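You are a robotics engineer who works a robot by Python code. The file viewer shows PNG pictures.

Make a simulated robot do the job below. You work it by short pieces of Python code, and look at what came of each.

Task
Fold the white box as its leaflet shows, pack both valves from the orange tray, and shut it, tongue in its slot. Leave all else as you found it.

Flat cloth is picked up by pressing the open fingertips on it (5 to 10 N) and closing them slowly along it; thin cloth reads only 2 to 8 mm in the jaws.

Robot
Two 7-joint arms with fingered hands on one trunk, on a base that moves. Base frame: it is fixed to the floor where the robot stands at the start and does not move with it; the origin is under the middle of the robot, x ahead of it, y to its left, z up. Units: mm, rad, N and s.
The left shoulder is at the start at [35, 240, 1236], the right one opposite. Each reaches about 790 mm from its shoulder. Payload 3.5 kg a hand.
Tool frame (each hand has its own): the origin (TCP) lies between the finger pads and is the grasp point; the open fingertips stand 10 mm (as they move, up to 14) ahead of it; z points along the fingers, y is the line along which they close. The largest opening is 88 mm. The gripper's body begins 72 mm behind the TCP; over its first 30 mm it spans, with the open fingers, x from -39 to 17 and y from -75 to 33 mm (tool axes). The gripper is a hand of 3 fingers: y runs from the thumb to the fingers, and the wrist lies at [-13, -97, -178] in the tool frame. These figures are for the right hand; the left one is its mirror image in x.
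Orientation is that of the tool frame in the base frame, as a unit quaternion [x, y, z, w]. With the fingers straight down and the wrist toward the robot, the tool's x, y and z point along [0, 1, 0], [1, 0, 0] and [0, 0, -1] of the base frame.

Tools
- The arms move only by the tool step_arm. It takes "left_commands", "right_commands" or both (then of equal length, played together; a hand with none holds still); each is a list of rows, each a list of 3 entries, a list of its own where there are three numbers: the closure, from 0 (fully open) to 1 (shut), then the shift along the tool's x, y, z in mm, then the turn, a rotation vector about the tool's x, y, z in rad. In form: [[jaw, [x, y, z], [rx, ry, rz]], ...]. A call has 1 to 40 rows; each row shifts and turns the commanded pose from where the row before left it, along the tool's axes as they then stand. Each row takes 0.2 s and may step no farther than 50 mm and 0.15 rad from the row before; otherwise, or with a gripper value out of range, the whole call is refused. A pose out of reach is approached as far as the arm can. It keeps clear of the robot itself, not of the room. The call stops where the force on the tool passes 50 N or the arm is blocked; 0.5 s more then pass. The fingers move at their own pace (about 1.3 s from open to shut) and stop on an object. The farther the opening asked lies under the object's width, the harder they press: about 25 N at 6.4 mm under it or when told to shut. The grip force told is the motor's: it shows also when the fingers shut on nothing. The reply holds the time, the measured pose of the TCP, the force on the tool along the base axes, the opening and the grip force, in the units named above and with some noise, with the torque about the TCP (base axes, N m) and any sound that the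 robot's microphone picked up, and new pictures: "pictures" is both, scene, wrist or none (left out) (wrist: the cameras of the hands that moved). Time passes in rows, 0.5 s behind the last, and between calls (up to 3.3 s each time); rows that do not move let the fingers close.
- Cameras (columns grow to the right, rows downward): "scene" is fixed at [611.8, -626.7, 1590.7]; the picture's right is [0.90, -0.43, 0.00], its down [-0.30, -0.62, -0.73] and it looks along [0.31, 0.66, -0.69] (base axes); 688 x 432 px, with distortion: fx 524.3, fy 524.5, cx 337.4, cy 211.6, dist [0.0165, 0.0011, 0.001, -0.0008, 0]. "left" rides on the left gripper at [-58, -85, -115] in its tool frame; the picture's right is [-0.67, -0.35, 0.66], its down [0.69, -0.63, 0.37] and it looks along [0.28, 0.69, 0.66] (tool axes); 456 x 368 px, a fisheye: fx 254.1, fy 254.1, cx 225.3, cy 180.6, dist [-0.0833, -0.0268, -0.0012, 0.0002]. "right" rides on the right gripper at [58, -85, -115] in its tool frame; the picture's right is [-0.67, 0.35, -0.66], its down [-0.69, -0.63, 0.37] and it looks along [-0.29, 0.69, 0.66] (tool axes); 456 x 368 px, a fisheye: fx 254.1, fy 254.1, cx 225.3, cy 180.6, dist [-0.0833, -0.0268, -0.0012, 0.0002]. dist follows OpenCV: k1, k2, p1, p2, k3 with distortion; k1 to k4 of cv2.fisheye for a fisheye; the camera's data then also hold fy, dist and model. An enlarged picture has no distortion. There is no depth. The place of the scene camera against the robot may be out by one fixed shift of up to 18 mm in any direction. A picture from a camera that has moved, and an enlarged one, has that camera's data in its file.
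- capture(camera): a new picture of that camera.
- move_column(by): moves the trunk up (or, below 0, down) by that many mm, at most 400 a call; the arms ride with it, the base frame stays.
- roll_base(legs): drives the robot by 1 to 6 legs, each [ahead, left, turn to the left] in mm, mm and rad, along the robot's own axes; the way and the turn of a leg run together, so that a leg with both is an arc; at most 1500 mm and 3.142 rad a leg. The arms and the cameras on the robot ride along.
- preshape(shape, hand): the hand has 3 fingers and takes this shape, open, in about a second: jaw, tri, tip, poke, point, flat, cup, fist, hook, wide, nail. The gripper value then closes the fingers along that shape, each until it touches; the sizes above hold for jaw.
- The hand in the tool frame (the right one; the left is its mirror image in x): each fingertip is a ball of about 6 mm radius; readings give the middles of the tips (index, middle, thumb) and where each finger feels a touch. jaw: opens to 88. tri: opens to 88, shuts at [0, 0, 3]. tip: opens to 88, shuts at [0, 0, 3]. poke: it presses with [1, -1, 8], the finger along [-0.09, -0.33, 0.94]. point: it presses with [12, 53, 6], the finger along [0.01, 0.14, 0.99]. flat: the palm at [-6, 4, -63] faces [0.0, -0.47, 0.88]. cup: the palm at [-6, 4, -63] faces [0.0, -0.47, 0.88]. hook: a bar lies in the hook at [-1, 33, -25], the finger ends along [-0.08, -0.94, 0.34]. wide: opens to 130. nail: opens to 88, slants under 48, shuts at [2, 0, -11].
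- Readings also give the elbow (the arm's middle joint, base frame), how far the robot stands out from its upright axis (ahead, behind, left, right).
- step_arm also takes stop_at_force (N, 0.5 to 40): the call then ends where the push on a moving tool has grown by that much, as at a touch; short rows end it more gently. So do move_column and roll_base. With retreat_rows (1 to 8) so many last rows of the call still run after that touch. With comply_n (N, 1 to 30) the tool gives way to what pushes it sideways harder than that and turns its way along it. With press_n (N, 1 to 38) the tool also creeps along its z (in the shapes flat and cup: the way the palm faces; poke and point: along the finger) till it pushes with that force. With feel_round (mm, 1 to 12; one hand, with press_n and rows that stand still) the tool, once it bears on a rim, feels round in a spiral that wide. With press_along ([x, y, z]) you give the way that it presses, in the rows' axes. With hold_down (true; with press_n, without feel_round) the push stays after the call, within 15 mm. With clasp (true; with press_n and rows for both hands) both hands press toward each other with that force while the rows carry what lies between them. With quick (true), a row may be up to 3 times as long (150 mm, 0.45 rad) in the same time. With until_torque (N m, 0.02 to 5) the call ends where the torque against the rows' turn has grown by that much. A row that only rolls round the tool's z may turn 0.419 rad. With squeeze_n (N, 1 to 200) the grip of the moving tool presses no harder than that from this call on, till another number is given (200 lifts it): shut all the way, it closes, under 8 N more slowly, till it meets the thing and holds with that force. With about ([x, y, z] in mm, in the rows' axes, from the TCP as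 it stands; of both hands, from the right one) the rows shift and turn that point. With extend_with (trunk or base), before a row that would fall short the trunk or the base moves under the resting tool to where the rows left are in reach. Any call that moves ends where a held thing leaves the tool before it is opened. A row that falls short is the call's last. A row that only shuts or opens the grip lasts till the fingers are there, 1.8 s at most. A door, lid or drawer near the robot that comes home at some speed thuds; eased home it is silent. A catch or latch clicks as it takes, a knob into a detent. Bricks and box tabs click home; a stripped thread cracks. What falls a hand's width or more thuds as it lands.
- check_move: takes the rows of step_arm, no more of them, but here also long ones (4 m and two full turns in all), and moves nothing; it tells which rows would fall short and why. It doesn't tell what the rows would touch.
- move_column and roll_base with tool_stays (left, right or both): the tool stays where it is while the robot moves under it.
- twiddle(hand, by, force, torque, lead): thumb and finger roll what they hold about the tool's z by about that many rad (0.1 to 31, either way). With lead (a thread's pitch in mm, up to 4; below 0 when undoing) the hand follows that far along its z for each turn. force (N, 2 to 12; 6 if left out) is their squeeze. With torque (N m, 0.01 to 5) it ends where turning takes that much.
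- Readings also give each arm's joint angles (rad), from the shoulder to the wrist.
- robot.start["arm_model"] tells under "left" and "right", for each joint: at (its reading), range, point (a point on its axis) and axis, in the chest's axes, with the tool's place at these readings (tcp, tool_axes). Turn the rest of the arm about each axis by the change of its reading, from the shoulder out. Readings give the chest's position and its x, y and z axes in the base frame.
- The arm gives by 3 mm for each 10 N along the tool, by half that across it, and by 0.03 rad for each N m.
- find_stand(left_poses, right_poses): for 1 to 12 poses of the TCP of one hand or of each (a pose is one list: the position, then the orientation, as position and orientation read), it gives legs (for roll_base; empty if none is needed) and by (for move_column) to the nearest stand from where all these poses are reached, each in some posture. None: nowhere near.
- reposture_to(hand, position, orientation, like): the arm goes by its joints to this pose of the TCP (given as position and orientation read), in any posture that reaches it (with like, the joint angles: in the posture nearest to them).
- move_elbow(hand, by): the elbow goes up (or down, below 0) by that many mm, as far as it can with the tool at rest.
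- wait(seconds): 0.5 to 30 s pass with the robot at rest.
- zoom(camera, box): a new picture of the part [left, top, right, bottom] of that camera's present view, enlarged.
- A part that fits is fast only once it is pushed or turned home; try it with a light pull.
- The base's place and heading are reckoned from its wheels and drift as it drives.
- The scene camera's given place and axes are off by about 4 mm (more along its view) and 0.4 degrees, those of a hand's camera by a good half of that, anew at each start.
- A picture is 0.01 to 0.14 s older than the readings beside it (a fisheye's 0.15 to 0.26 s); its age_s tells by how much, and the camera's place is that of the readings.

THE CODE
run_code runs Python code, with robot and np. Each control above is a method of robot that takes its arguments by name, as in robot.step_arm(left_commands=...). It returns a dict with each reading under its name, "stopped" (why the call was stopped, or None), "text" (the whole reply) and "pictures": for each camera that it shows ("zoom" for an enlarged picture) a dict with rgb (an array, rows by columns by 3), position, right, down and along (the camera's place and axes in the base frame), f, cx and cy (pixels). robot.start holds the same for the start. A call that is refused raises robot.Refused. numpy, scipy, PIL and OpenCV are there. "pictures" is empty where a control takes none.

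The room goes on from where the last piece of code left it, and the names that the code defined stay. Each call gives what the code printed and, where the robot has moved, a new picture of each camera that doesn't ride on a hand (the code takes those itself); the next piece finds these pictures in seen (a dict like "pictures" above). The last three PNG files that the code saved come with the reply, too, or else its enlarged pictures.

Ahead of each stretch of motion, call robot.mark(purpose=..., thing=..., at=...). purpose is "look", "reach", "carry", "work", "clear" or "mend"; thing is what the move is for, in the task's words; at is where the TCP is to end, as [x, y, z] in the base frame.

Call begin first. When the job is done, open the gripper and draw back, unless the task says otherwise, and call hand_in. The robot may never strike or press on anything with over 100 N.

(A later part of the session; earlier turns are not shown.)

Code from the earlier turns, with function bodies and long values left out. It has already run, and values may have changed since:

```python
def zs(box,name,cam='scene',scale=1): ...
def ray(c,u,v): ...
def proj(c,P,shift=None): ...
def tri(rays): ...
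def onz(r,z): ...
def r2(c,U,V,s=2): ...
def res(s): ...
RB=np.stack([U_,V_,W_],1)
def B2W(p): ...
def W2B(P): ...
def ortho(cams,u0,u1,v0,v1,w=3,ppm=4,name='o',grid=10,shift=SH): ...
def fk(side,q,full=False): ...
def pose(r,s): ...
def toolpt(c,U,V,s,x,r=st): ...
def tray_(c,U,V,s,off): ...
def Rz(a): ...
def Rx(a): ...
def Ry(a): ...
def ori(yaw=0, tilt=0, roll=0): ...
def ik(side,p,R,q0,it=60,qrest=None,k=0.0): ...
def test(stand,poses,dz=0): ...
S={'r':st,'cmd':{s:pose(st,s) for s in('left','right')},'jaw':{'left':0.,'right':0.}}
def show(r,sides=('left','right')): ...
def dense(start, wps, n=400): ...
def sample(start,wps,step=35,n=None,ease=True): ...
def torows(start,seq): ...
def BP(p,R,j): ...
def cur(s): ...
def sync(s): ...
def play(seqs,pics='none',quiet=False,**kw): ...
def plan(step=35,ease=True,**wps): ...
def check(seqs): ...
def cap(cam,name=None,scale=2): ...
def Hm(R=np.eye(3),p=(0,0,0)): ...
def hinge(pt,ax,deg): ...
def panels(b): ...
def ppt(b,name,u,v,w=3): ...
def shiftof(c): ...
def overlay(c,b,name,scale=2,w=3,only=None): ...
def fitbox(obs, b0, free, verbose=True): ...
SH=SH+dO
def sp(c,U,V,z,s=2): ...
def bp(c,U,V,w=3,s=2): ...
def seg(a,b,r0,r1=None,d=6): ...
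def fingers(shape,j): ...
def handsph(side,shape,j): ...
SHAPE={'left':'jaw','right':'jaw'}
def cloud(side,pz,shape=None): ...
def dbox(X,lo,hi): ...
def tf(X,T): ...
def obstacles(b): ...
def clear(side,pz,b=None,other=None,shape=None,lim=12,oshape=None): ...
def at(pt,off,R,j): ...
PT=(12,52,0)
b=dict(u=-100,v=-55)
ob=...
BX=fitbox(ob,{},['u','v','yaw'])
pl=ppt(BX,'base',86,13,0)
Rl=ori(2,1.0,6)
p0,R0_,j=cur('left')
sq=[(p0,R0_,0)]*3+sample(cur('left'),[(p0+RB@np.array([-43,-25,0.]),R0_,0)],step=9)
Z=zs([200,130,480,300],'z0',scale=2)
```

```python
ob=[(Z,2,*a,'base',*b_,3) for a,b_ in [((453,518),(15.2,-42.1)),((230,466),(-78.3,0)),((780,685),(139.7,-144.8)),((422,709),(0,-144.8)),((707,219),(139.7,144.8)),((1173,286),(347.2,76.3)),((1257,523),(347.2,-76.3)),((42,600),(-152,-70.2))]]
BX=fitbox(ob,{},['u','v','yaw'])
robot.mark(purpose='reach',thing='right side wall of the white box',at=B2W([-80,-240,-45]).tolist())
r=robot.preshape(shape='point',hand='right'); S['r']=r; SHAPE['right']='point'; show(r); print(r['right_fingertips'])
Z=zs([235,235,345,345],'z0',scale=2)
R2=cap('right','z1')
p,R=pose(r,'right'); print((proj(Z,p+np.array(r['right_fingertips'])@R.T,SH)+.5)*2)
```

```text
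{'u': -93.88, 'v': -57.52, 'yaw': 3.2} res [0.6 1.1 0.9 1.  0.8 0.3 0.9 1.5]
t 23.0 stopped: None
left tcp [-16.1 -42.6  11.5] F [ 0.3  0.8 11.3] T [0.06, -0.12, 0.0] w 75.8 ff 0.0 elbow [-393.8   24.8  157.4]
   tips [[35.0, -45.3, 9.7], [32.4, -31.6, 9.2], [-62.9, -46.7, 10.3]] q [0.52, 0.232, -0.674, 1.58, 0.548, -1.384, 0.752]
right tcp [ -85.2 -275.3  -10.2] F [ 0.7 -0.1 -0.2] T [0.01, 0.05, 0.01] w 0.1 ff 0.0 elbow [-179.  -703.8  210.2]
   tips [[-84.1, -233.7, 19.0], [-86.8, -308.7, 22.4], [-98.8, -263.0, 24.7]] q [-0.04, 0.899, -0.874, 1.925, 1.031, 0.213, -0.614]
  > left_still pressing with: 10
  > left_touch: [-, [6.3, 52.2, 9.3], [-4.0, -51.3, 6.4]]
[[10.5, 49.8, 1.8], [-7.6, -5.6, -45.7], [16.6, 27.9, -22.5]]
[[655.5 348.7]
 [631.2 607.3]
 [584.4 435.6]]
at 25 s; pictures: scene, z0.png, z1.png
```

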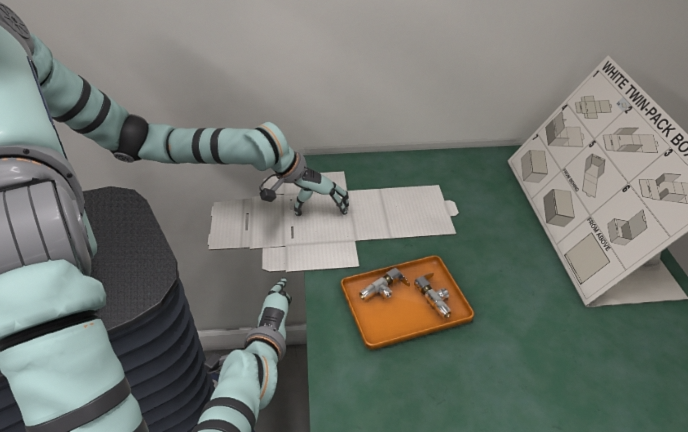

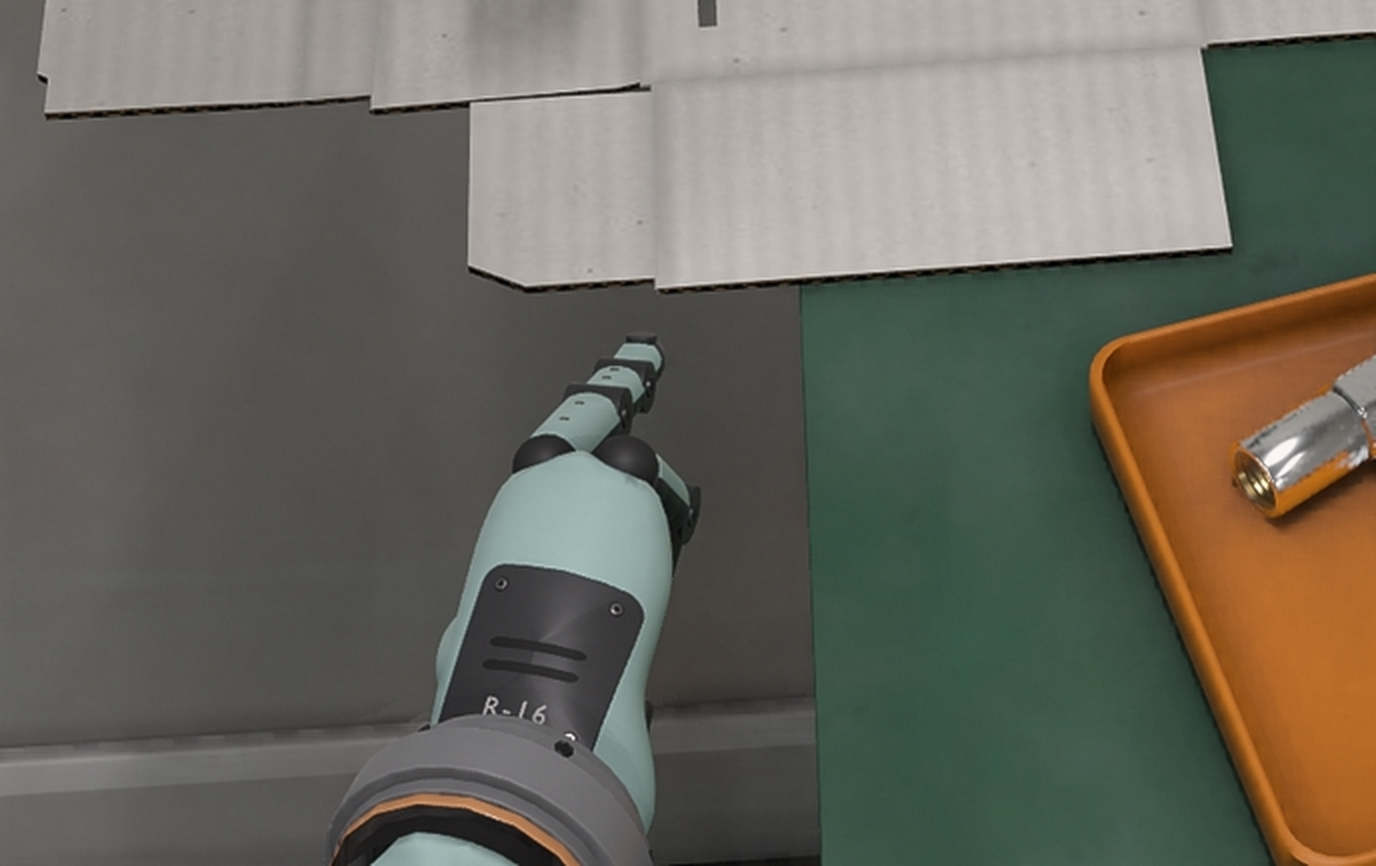

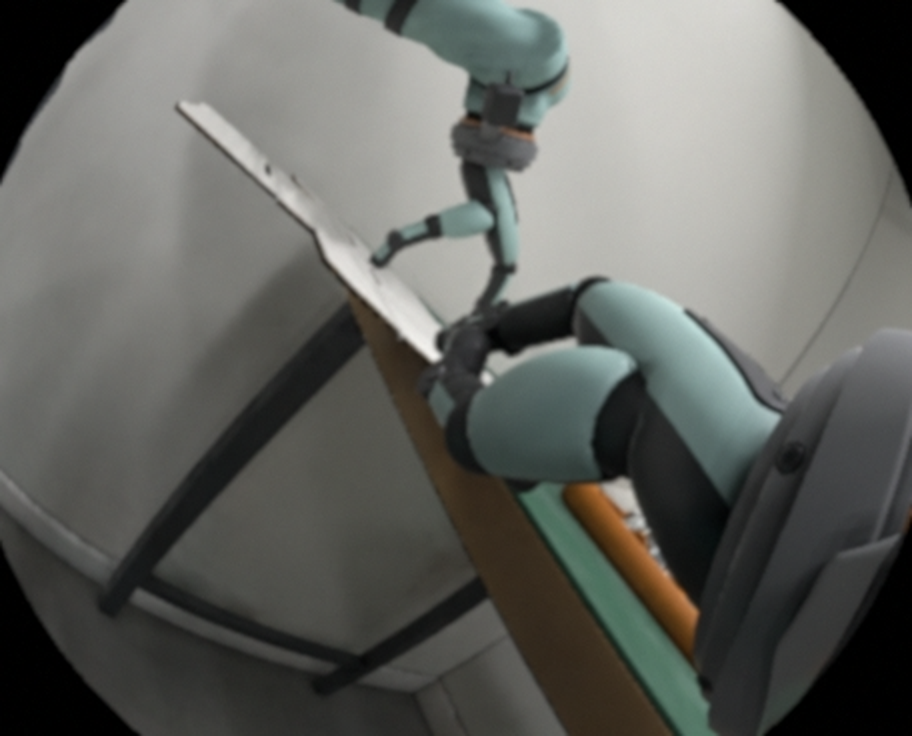

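```python
_f0=fingers
def fingers(shape,j):
    if shape=='point':
        return [(10,24,-65),(10,44,-32),(10.3,49,-10),(10.5,49.8,1.8)],[(-8,27,-66),(-10,25,-24),(-9,0,-30),(-7.6,-5.6,-45.7)],[(8,-24,-80),(14,-8,-42),(16,16,-27),(16.6,27.9,-22.5)]
    return _f0(shape,j)
PT=(10.5,49.8,1.8)
holdL=(*pose(r,'left'),0)
wp=[at((-73,-216,-6),PT,ori(74,38),0),at(ppt(BX,'base',16,-140,-13),PT,ori(74,38),0)]
angs=[(10,38,75),(30,38,75),(50,38,75),(70,36,76),(90,33,77),(108,29,78),(125,25,78)]
for a,tl,yw in angs:
    c=ppt(dict(BX,sR=a),'sR',16+a*0.08,-136,-6); wp.append(at(c,PT,ori(yw,tl),0))
    print(a,c,clear('right',wp[-1],dict(BX,sR=a),holdL,lim=15))
print(clear('right',wp[0],BX,holdL,lim=15),'|',clear('right',wp[1],BX,holdL,lim=15))
sq=sample(cur('right'),wp,step=12); sq+=[sq[-1]]*3
check({'right':sq})
robot.mark(purpose='work',thing='right side wall of the white box',at=sq[-1][0].tolist())
r=play({'right':sq},stop_at_force=8); show(r,('left',))
Z=zs([230,150,400,300],'z0',scale=2); overlay(Z,dict(BX,sR=125),'z0')
```

```text
10 [ -69.5 -192.8    4.4] index-sR:-7 middle-table:5 index-eR:8 index-table:12 thumb-sR:15
30 [ -68.2 -188.1   24.8] index-sR:-4 index-eR:10
50 [ -67.2 -176.7   42.3] index-sR:-0 index-eR:13
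70 [ -66.5 -160.    54.8] index-sR:-0 index-o.cam:60
90 [ -66.  -140.1   61. ] index-sR:0 index-o.cam:42
108 [ -65.6 -121.3   60.4] index-sR:-0 index-o.cam:31
125 [ -65.2 -104.5   54.5] index-sR:0 index-o.cam:24
middle-table:5 index-sR:10 | index-sR:-2 middle-table:2 index-eR:8 flange-table:12 index-table:12
every row is in reach
right fingertips at the last pose, as now bent (base frame): [[858.0, 83.0, 874.0], [832.0, 14.0, 896.0], [836.0, 60.0, 887.0]]
  off right [-3.2 -1.1  0.2] 0.2
t 36.6 stopped: None
right tcp [ -67.7 -152.7   35.3] F [ 0.7 -1.6  0.3] T [0.11, 0.03, 0.01] w 80.9 ff 0.1 elbow [-226.7 -560.3  121.3]
   tips [[-69.0, -103.5, 58.6], [-65.0, -179.5, 76.1], [-79.6, -135.7, 66.9]] q [0.037, 0.311, -0.494, 1.958, 0.846, -0.866, -0.164]
  > left_mean force: [1.32, 0.64, 11.41]
  > left_still pressing with: 10
  > left_touch: [-, [6.9, 52.7, 8.8], [-4.6, -50.8, 6.7]]
  > right_mean force: [-0.39, -1.33, 1.36]
  > right_touch: [[15.4, 58.6, 3.5], -, -]
  > right joints allow a turn about the tool's z of: [0.524, -4.014]
t 36.6 stopped: None
left tcp [-16.1 -42.5  11.4] F [ 1.1  1.2 11.1] T [0.03, 0.05, -0.12] w 75.6 ff 0.0 elbow [-392.8   22.8  157.9]
   tips [[34.9, -45.2, 9.3], [32.7, -31.5, 9.7], [-62.7, -45.5, 9.8]] q [0.524, 0.232, -0.672, 1.578, 0.555, -1.388, 0.747]
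  > left_mean force: [1.32, 0.64, 11.41]
  > left_still pressing with: 10
  > left_touch: [-, [6.9, 52.7, 8.8], [-4.6, -50.8, 6.7]]
  > right_mean force: [-0.39, -1.33, 1.36]
  > right_touch: [[15.4, 58.6, 3.5], -, -]
  > right joints allow a turn about the tool's z of: [0.524, -4.014]
at 38 s; pictures: scene, z0.png
```

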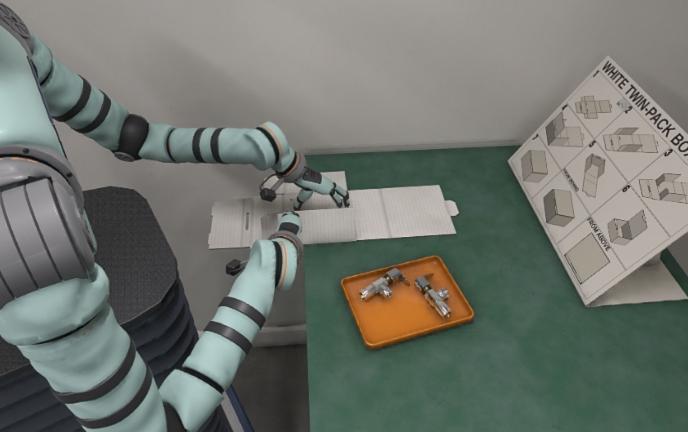

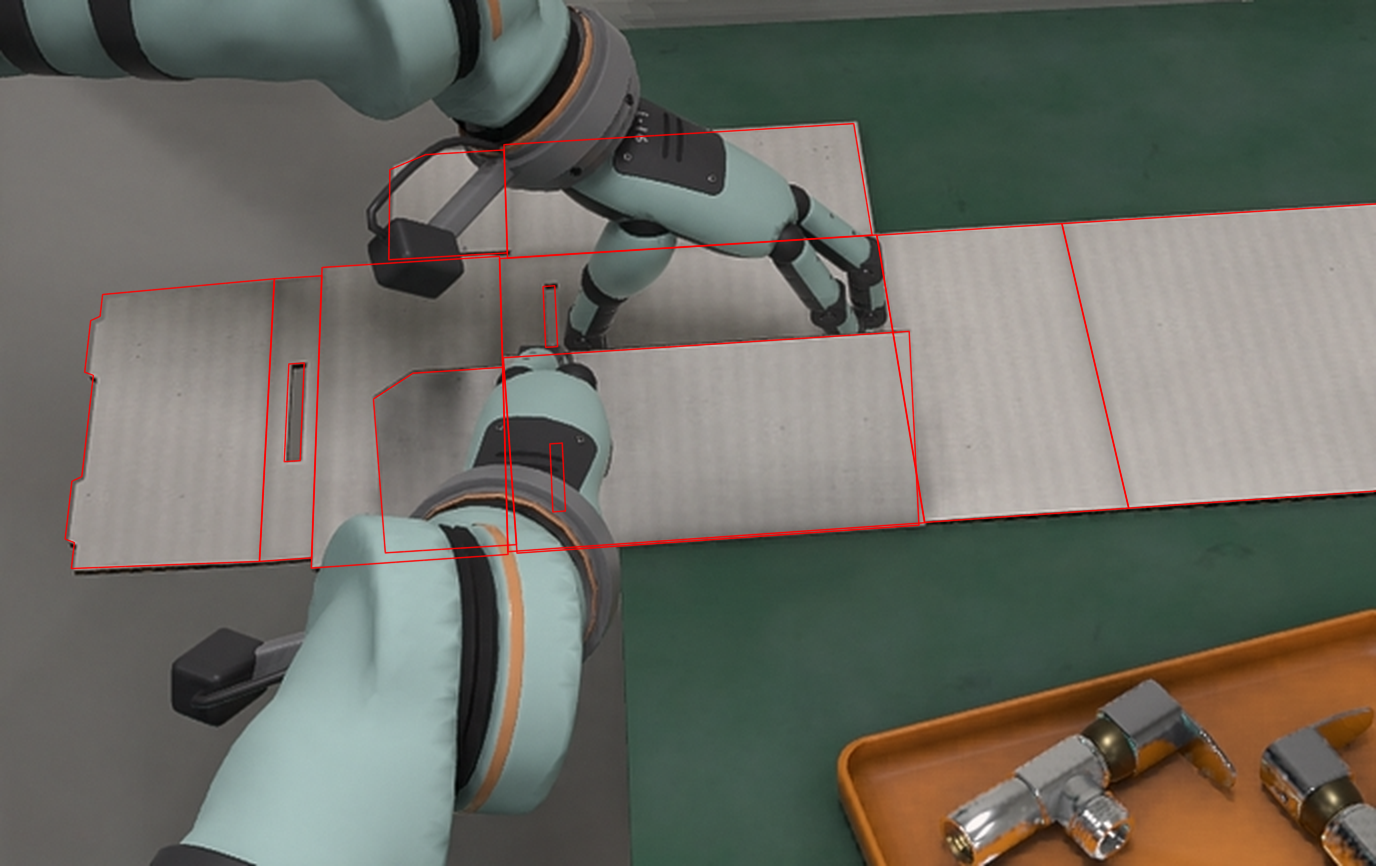

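```python
wp=[at(ppt(dict(BX,sR=100),'sR',22,-136,-7),PT,ori(78,28),0),at(ppt(dict(BX,sR=70),'sR',10,-132,-8),PT,ori(80,30),0)]
robot.mark(purpose='reach',thing='right ear of the white box',at=wp[-1][0].tolist())
r=play({'right':sample(cur('right'),wp,step=14)})
Z=zs([230,150,400,300],'z0',scale=2); overlay(Z,dict(BX,sR=90),'z0')
L2=cap('left'); overlay(L2,dict(BX,sR=90),'z1',2.5)
R2=cap('right'); overlay(R2,dict(BX,sR=90),'z2',2.5)
```

```text
off right [-4.2  0.6 -0.5] 0.4
t 40.8 stopped: None
right tcp [ -79.5 -205.7   26.6] F [-0.6 -0.9 -0.1] T [-0.04, -0.01, -0.01] w 0.1 ff 0.0 elbow [-227.5 -635.5  145.2]
   tips [[-83.4, -158.1, 53.4], [-76.3, -235.8, 65.1], [-92.4, -191.9, 59.3]] q [-0.068, 0.532, -0.522, 2.021, 1.035, -0.6, -0.382]
  > left_still pressing with: 10
  > left_touch: [-, [6.0, 52.5, 8.9], [-4.7, -50.8, 6.6]]
  > right_touch: [[14.4, 57.6, 4.2], -, -]
  > right joints allow a turn about the tool's z of: [0.698, -5.76]
at 45 s; pictures: scene, z0.png, z1.png, z2.png
```

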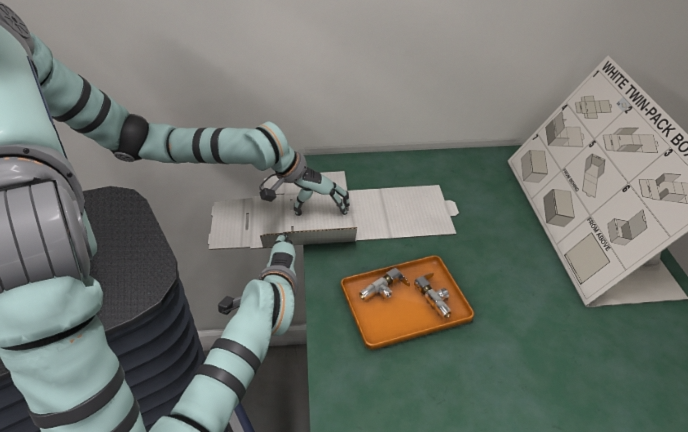

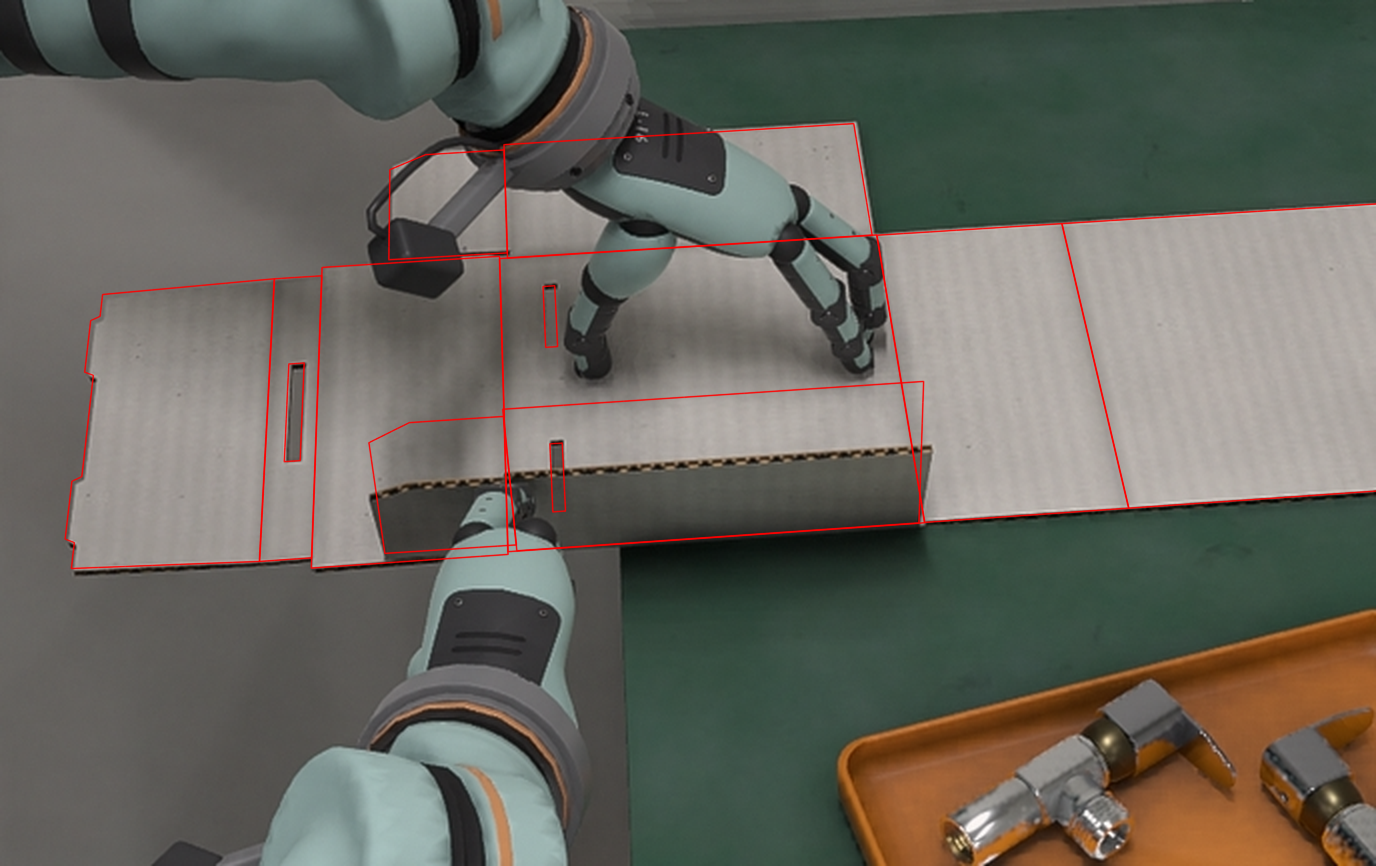

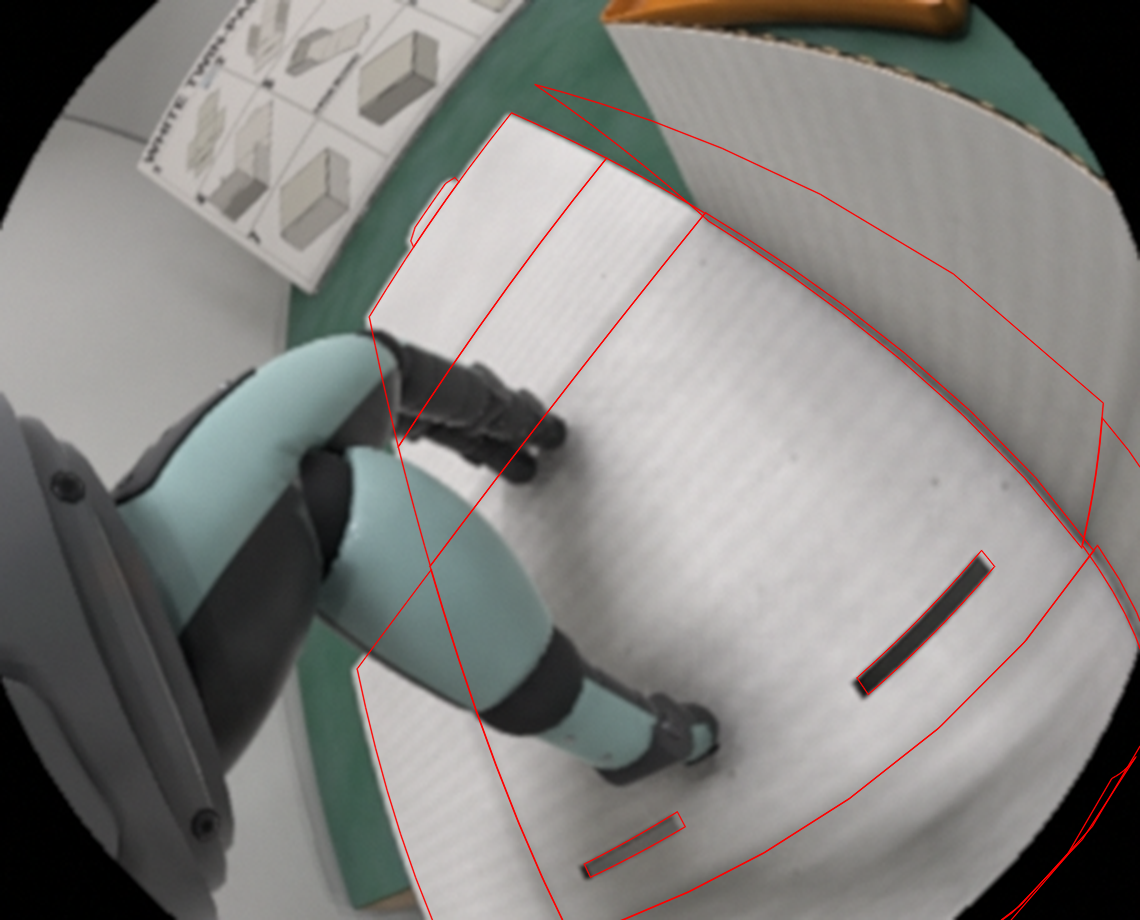

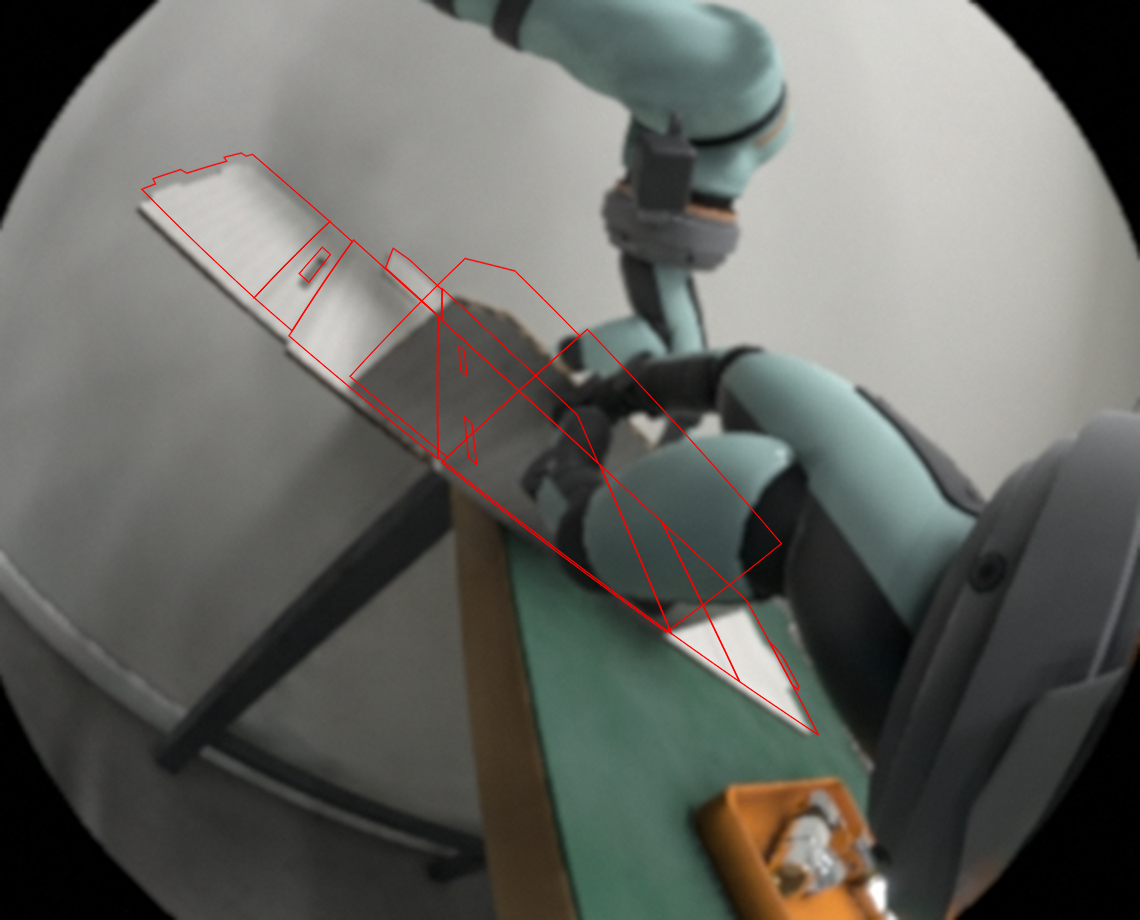

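```python
r=robot.wait(seconds=2.0); S['r']=r; show(r,('right',))
b2=fitbox([(Z,2,931,448,'sR',139.7,-144.8,1.5),(L2,2.5,606,22,'sR',139.7,-144.8,3)],dict(BX,sR=70),['sR'])
holdL=(*pose(r,'left'),0)
for a,uu,rr,tl,yw in[(70,20,134,30,80),(90,38,134,28,82),(110,52,134,24,85),(130,60,132,18,88),(150,62,130,12,90),(165,62,128,10,90)]:
    c=ppt(dict(BX,sR=a),'sR',uu,-rr,-6); w_=at(c,PT,ori(yw,tl),0)
    print(a,c,clear('right',w_,dict(BX,sR=a),holdL,lim=15),'|',clear('left',holdL,dict(BX,sR=a),lim=15))
```

```text
t 49.2 stopped: None
right tcp [ -79.5 -205.6   26.7] F [-0.5  0.2  0.5] T [-0.02, 0.0, -0.03] w 0.1 ff 0.0 elbow [-227.5 -635.5  145.2]
   tips [[-84.5, -160.6, 52.5], [-76.4, -235.8, 65.1], [-92.4, -191.8, 59.4]] q [-0.068, 0.532, -0.522, 2.019, 1.035, -0.599, -0.384]
  > left_mean force: [1.85, 0.57, 11.02]
  > left_still pressing with: 10
  > left_touch: [-, [6.2, 52.5, 8.6], [-3.9, -52.3, 5.9]]
  > right_mean force: [0.07, -0.11, -0.06]
{'u': -93.88, 'v': -57.52, 'yaw': 3.2, 'sR': 68.27} res [0.5 1.1]
70 [ -68.2 -159.5   53. ] index-sR:-0 index-eR:14 index-o.cam:58 | thumb-base:0 index-base:1 middle-base:1 index-table:4 middle-table:4 thumb-table:7 middle-b:9 index-b:10
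90 [ -51.3 -139.3   59. ] index-sR:0 index-o.cam:51 | thumb-base:0 index-base:1 middle-base:1 index-table:4 middle-table:4 thumb-table:7 middle-b:9 index-b:10
110 [ -38.4 -118.4   58.1] index-sR:-0 index-o.thumb:45 | thumb-base:0 index-base:1 middle-base:1 index-table:4 middle-table:4 thumb-table:7 middle-b:9 index-b:10
130 [ -31.4 -100.7   48.8] index-sR:-0 index-o.thumb:33 | thumb-base:0 index-base:1 middle-base:1 index-table:4 middle-table:4 thumb-table:7 middle-b:9 index-b:10
150 [-30.1 -87.9  34.7] index-sR:0 index-o.thumb:26 | thumb-base:0 index-base:1 middle-base:1 index-table:4 middle-table:4 thumb-table:7 index-sR:8 middle-b:9 index-b:10 thumb-sR:14
165 [-30.4 -82.7  22.1] index-sR:-0 index-base:13 index-o.thumb:24 | thumb-base:0 index-base:1 middle-base:1 index-table:4 middle-table:4 index-sR:6 thumb-table:7 middle-b:9 index-b:10 thumb-sR:11
at 50 s; pictures: scene
```

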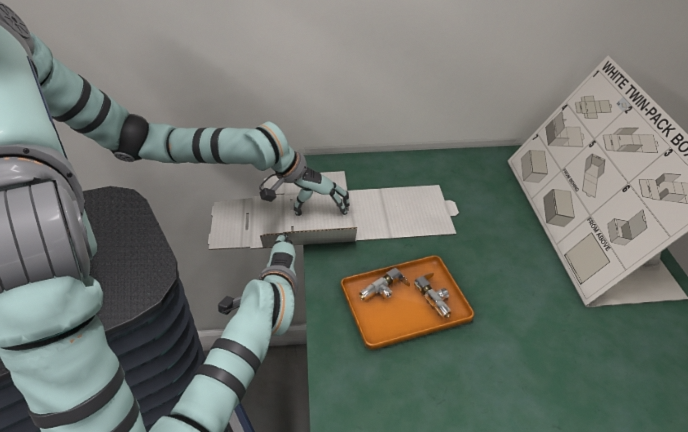

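```python
wp=[]
for a,uu,rr,tl,yw in[(90,34,134,28,82),(110,48,134,24,85),(130,56,132,18,88),(147,58,130,13,89)]:
    wp.append(at(ppt(dict(BX,sR=a),'sR',uu,-rr,-6),PT,ori(yw,tl),0))
robot.mark(purpose='work',thing='right side wall of the white box',at=wp[-1][0].tolist())
sq=sample(cur('right'),wp,step=14); sq+=[sq[-1]]*3
r=play({'right':sq},stop_at_force=8)
def tipb(r,s,i=0,b=None):
    p,R=pose(r,s); P=W2B(p+R@np.array(r[s+'_fingertips'][i])); T=panels(b or BX)['base'][0]; return T[:3,:3].T@(P-T[:3,3])
t=tipb(r,'right'); print(t,np.degrees(np.arctan2(t[2]-1.5,-(t[1]+76.5))+np.arcsin(8/np.hypot(t[2]-1.5,t[1]+76.5))))
if not r['stopped']:
    wp=[at(ppt(dict(BX,sR=a),'sR',uu,-rr,-d),PT,ori(yw,tl),0) for a,uu,rr,d,tl,yw in[(125,52,132,8,18,87),(100,30,132,9,23,84),(74,-5,128,12,26,80),(72,-28,120,12,26,76)]]
    robot.mark(purpose='reach',thing='right ear of the white box',at=wp[-1][0].tolist())
    r=play({'right':sample(cur('right'),wp,step=22)})
Z=zs([230,150,400,300],'z0',scale=2); overlay(Z,dict(BX,sR=85),'z0')
L2=cap('left'); overlay(L2,dict(BX,sR=85),'z1',2.5)
```

```text
off right [-4.6 -1.   1.2] 0.6
t 55.2 stopped: None
right tcp [ -29.  -140.    28.7] F [-0.1 -2.5  3.7] T [0.27, 0.06, -0.06] w 0.1 ff 0.1 elbow [-117.5 -544.1  160.6]
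   tips [[-38.8, -88.5, 41.4], [-21.2, -157.3, 73.8], [-43.8, -119.6, 56.8]] q [0.377, 0.473, -0.618, 1.772, 1.133, -1.031, -0.089]
  > left_mean force: [1.17, 1.27, 10.15]
  > left_still pressing with: 10
  > left_touch: [-, [6.2, 52.8, 10.2], [-3.2, -51.3, 6.4]]
  > right_mean force: [-1.04, -3.78, 4.01]
  > right_touch: [[14.1, 57.7, 3.7], -, -]
  > right joints allow a turn about the tool's z of: [1.047, -3.142]
[ 53.2 -34.   41.4] 144.7343762399609
  off right [-4.3  0.1  1.4] 0.5
t 58.4 stopped: None
right tcp [-121.2 -208.3   19.9] F [ 0.3 -1.1 -0.1] T [0.01, 0.0, 0.03] w 80.4 ff 0.0 elbow [-286.6 -624.6  135. ]
   tips [[-121.1, -159.2, 44.0], [-119.4, -236.1, 60.2], [-132.5, -191.6, 51.8]] q [-0.211, 0.396, -0.527, 2.112, 0.766, -0.716, -0.232]
  > left_still pressing with: 10
  > left_touch: [-, [6.0, 51.6, 9.2], [-4.4, -51.6, 7.1]]
  > right joints allow a turn about the tool's z of: [0.524, -5.934]
at 62 s; pictures: scene, z0.png, z1.png
```

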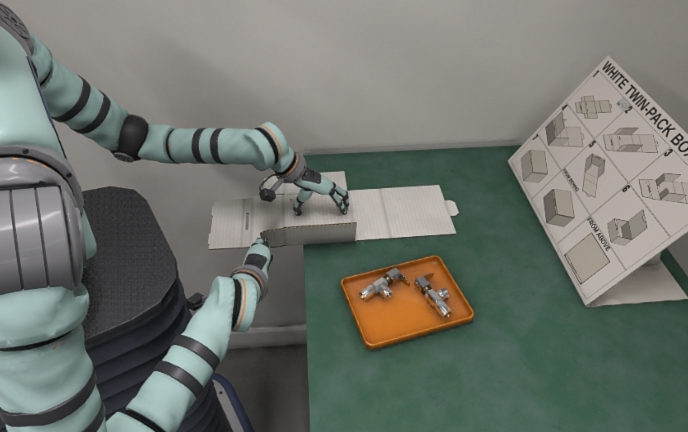

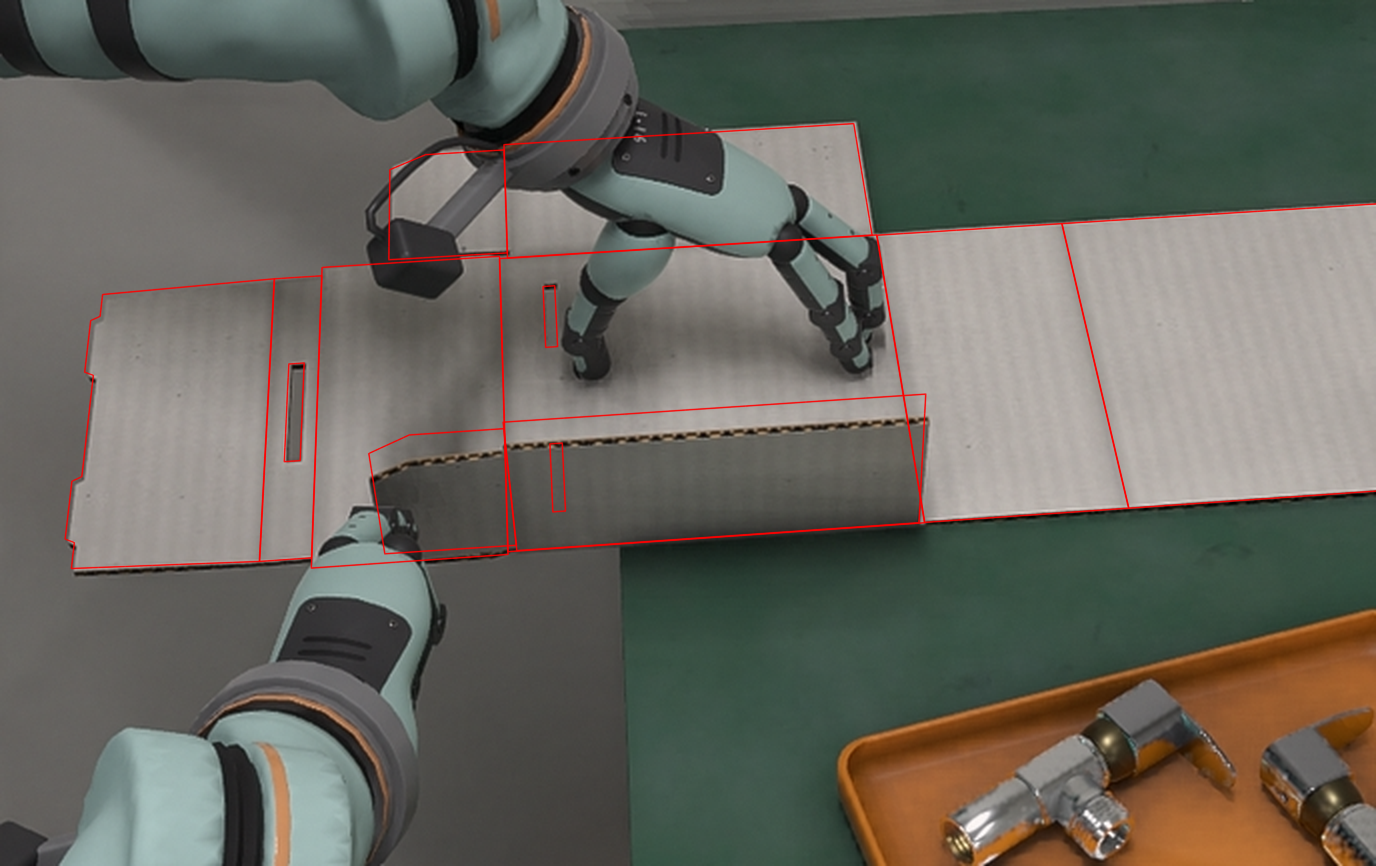

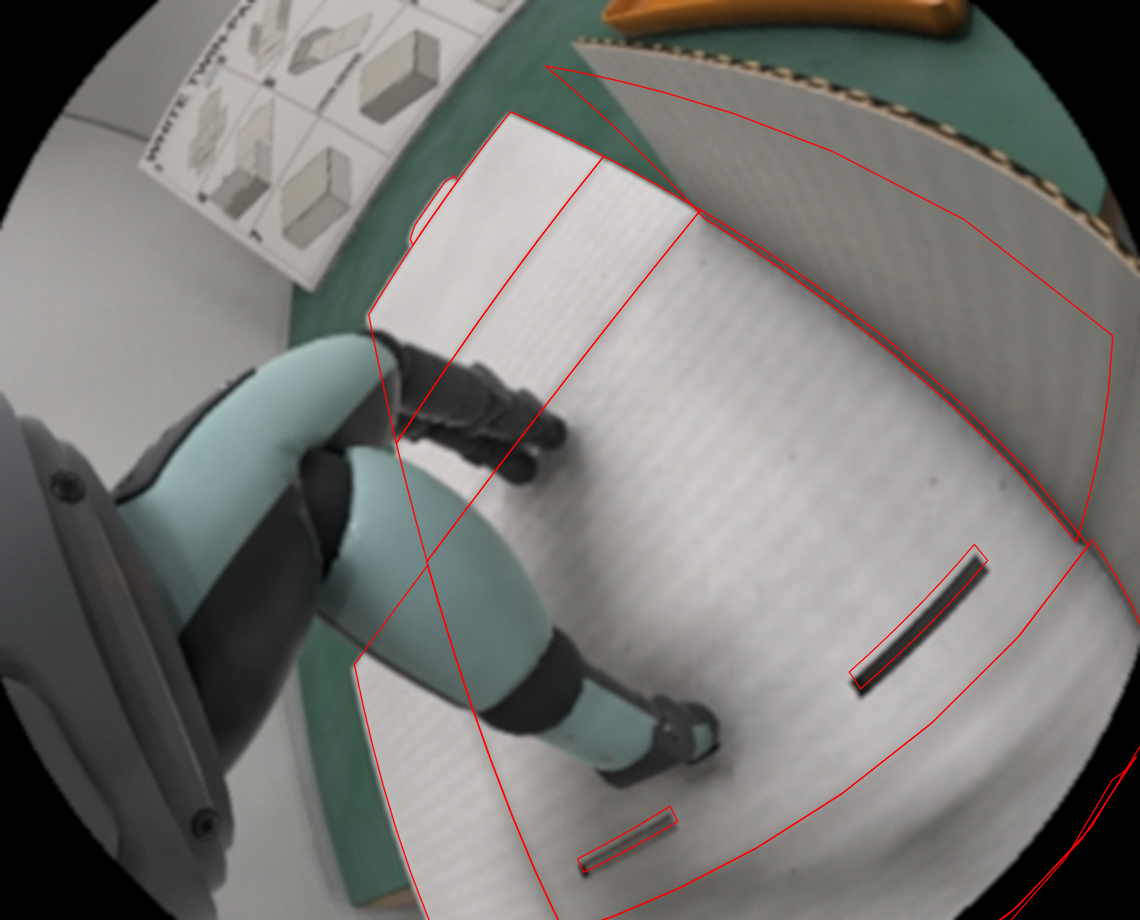

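```python
BX=fitbox([(Z,2,928,420,'sR',139.7,-144.8,1.5),(L2,2.5,574,43,'sR',139.7,-144.8,3)],dict(BX,sR=77),['sR'])
def bx(u,v,w,b=None): return ppt(b or BX,'base',u,v,w)
HK=(-7,34,-12)
Rr=ori(84,0,0)
lstand=at(bx(10,140,45),HK,ori(45,0),0)
wl=[BP(bx(80,20,45),ori(6,1,3),0),lstand]
wr=[BP(bx(-10,-140,65),ori(80,15),0.1),BP(bx(70,-105,115),Rr,0.3),BP(bx(110,-42,85),Rr,0.45),BP(bx(112,-33,17),Rr,0.45)]
sync('left')
sq=plan(left=wl,right=wr,step=30)
for a,c in zip(sq['left'],sq['right']): print(clear('right',c,BX,a,'jaw'),'|',clear('left',a,BX))
print(clear('left',lstand,BX,shape='hook'))
check(sq)
```

```text
{'u': -93.88, 'v': -57.52, 'yaw': 3.2, 'sR': 76.84} res [0.4 0.5]
cam-column:-1 index-eR:11 middle-eR:11 middle-o.cam:55 | thumb-base:5 index-base:6 middle-base:7 index-table:9 middle-table:10 thumb-table:11
middle-eR:6 index-eR:6 middle-sR:6 cam-column:8 middle-o.cam:58 | 
middle-sR:1 index-eR:1 middle-eR:4 index-sR:4 middle-o.cam:53 | 
index-sR:10 middle-sR:10 middle-o.cam:41 | 
index-o.cam:36 | 
index-o.cam:44 | 
 | 
 | 
 | 
 | 
 | 
thumb-sR:10 | 
middle-base:5 index-base:6 thumb-base:6 middle-table:8 index-table:9 thumb-sR:9 thumb-table:9 | 

every row is in reach
left fingertips at the last pose, as now bent (base frame): [[925.0, 273.0, 848.0], [920.0, 286.0, 847.0], [834.0, 241.0, 850.0]]
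right fingertips at the last pose, as now bent (base frame): [[960.0, 121.0, 837.0], [948.0, 59.0, 885.0], [944.0, 99.0, 860.0]]
at 64 s; pictures: scene
```

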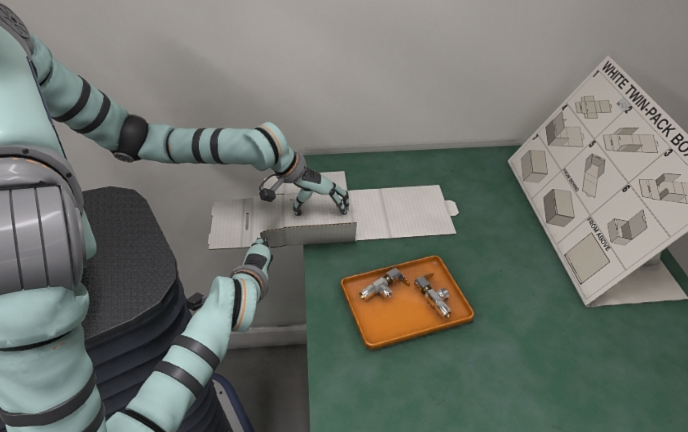

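```python
robot.mark(purpose='reach',thing='white box (hold the base down)',at=B2W(bx(112,-33,12)).tolist())
r=robot.preshape(shape='jaw',hand='right'); S['r']=r; SHAPE['right']='jaw'; S['jaw']['right']=0.
wr=[BP(bx(-10,-158,70),ori(80,17),0.1),BP(bx(70,-110,118),Rr,0.3),BP(bx(110,-42,88),Rr,0.45),BP(bx(112,-33,16),Rr,0.45)]
sq=plan(left=wl,right=wr,step=32)
print([clear('right',c,BX,a) for a,c in zip(sq['left'],sq['right'])])
r=play(sq)
r=play({'right':[cur('right')]*5},press_n=13,hold_down=True)
robot.mark(purpose='reach',thing='left side wall of the white box',at=lstand[0].tolist())
r=robot.preshape(shape='hook',hand='left'); S['r']=r; SHAPE['left']='hook'; show(r); print(r['left_fingertips'])
Z=zs([220,110,400,270],'z0',scale=2); overlay(Z,BX,'z0')
L2=cap('left'); overlay(L2,BX,'z1',2.5)
R2=cap('right'); overlay(R2,BX,'z2',2.5)
```

```text
['cam-column:-2 middle-o.cam:56', 'cam-column:5', '', 'middle-o.cam:50', 'index-o.cam:46', 'index-o.cam:51', '', '', '', '', '', 'thumb-sR:10 middle-base:12', 'middle-base:4 index-base:5 thumb-base:5 middle-table:7 index-table:8 thumb-table:8 thumb-sR:9']
  off left [-0.6  1.2 -3.6] 0.5
  off right [-3.8 -0.4 -0. ] 0.2
t 69.9 stopped: None
left tcp [-121.3   65.    29.4] F [-0.  -0.2 -1.2] T [0.02, -0.03, 0.02] w 80.0 ff 0.0 elbow [-475.1   -2.6  127.1]
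   tips [[-82.1, 97.9, 27.2], [-93.5, 107.2, 27.0], [-157.2, 29.6, 28.7]] q [0.215, 0.232, -0.374, 1.916, 0.4, -1.789, 1.297]
right tcp [ 16.  -84.6  16. ] F [-0.1  0.5 -0.1] T [-0.01, 0.01, 0.0] w 47.8 ff 0.0 elbow [-103.3 -444.8  173.7]
   tips [[13.4, -54.6, 12.1], [27.5, -56.0, 13.0], [12.5, -114.1, 13.0]] q [0.604, 0.23, -0.557, 1.417, 1.045, -1.312, 0.056]
  > left joints allow a turn about the tool's z of: [5.236, -0.698]
  > right joints allow a turn about the tool's z of: [1.047, -1.222]
t 71.6 stopped: None
right tcp [ 15.1 -83.9  12.7] F [-1.  -0.4 13.5] T [-0.02, 0.0, 0.03] w 47.8 ff 0.1 elbow [-101.  -445.6  173.2]
   tips [[12.6, -53.8, 8.8], [27.0, -55.8, 9.8], [12.0, -115.0, 11.3]] q [0.607, 0.227, -0.559, 1.398, 1.044, -1.295, 0.042]
  > left_mean force: [0.08, -0.01, -0.11]
  > right_mean force: [0.73, -0.26, 10.33]
  > right_still pressing with: 13
  > right_touch: [[7.8, 31.9, 9.7], [-8.2, 30.0, 10.4], [2.7, -35.4, 9.1]]
  > right joints allow a turn about the tool's z of: [1.047, -1.222]
t 73.7 stopped: None
left tcp [-121.8   64.5   29. ] F [-0.2  1.  -0.4] T [-0.03, -0.01, 0.01] w 40.2 ff 0.1 elbow [-475.4    0.3  125.1]
   tips [[-97.0, 80.0, 42.6], [-105.4, 93.9, 37.2], [-63.3, 63.6, 65.3]] q [0.218, 0.232, -0.374, 1.911, 0.4, -1.787, 1.297]
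right tcp [ 15.2 -84.1  12.8] F [-1.3 -1.1 13.3] T [-0.04, 0.0, -0.02] w 48.7 ff 0.0 elbow [-100.6 -440.9  173.9]
   tips [[13.0, -52.3, 9.9], [28.1, -54.3, 10.1], [12.0, -115.2, 11.3]] q [0.604, 0.229, -0.557, 1.398, 1.042, -1.29, 0.037]
  > right_still pressing with: 13
  > right_touch: [-, [-8.2, 30.6, 9.5], [3.5, -35.0, 9.5]]
[[-6.7, 28.4, -13.6], [9.0, 32.4, -8.2], [-42.3, 40.5, -36.2]]
at 74 s; pictures: scene, z0.png, z1.png, z2.png
```

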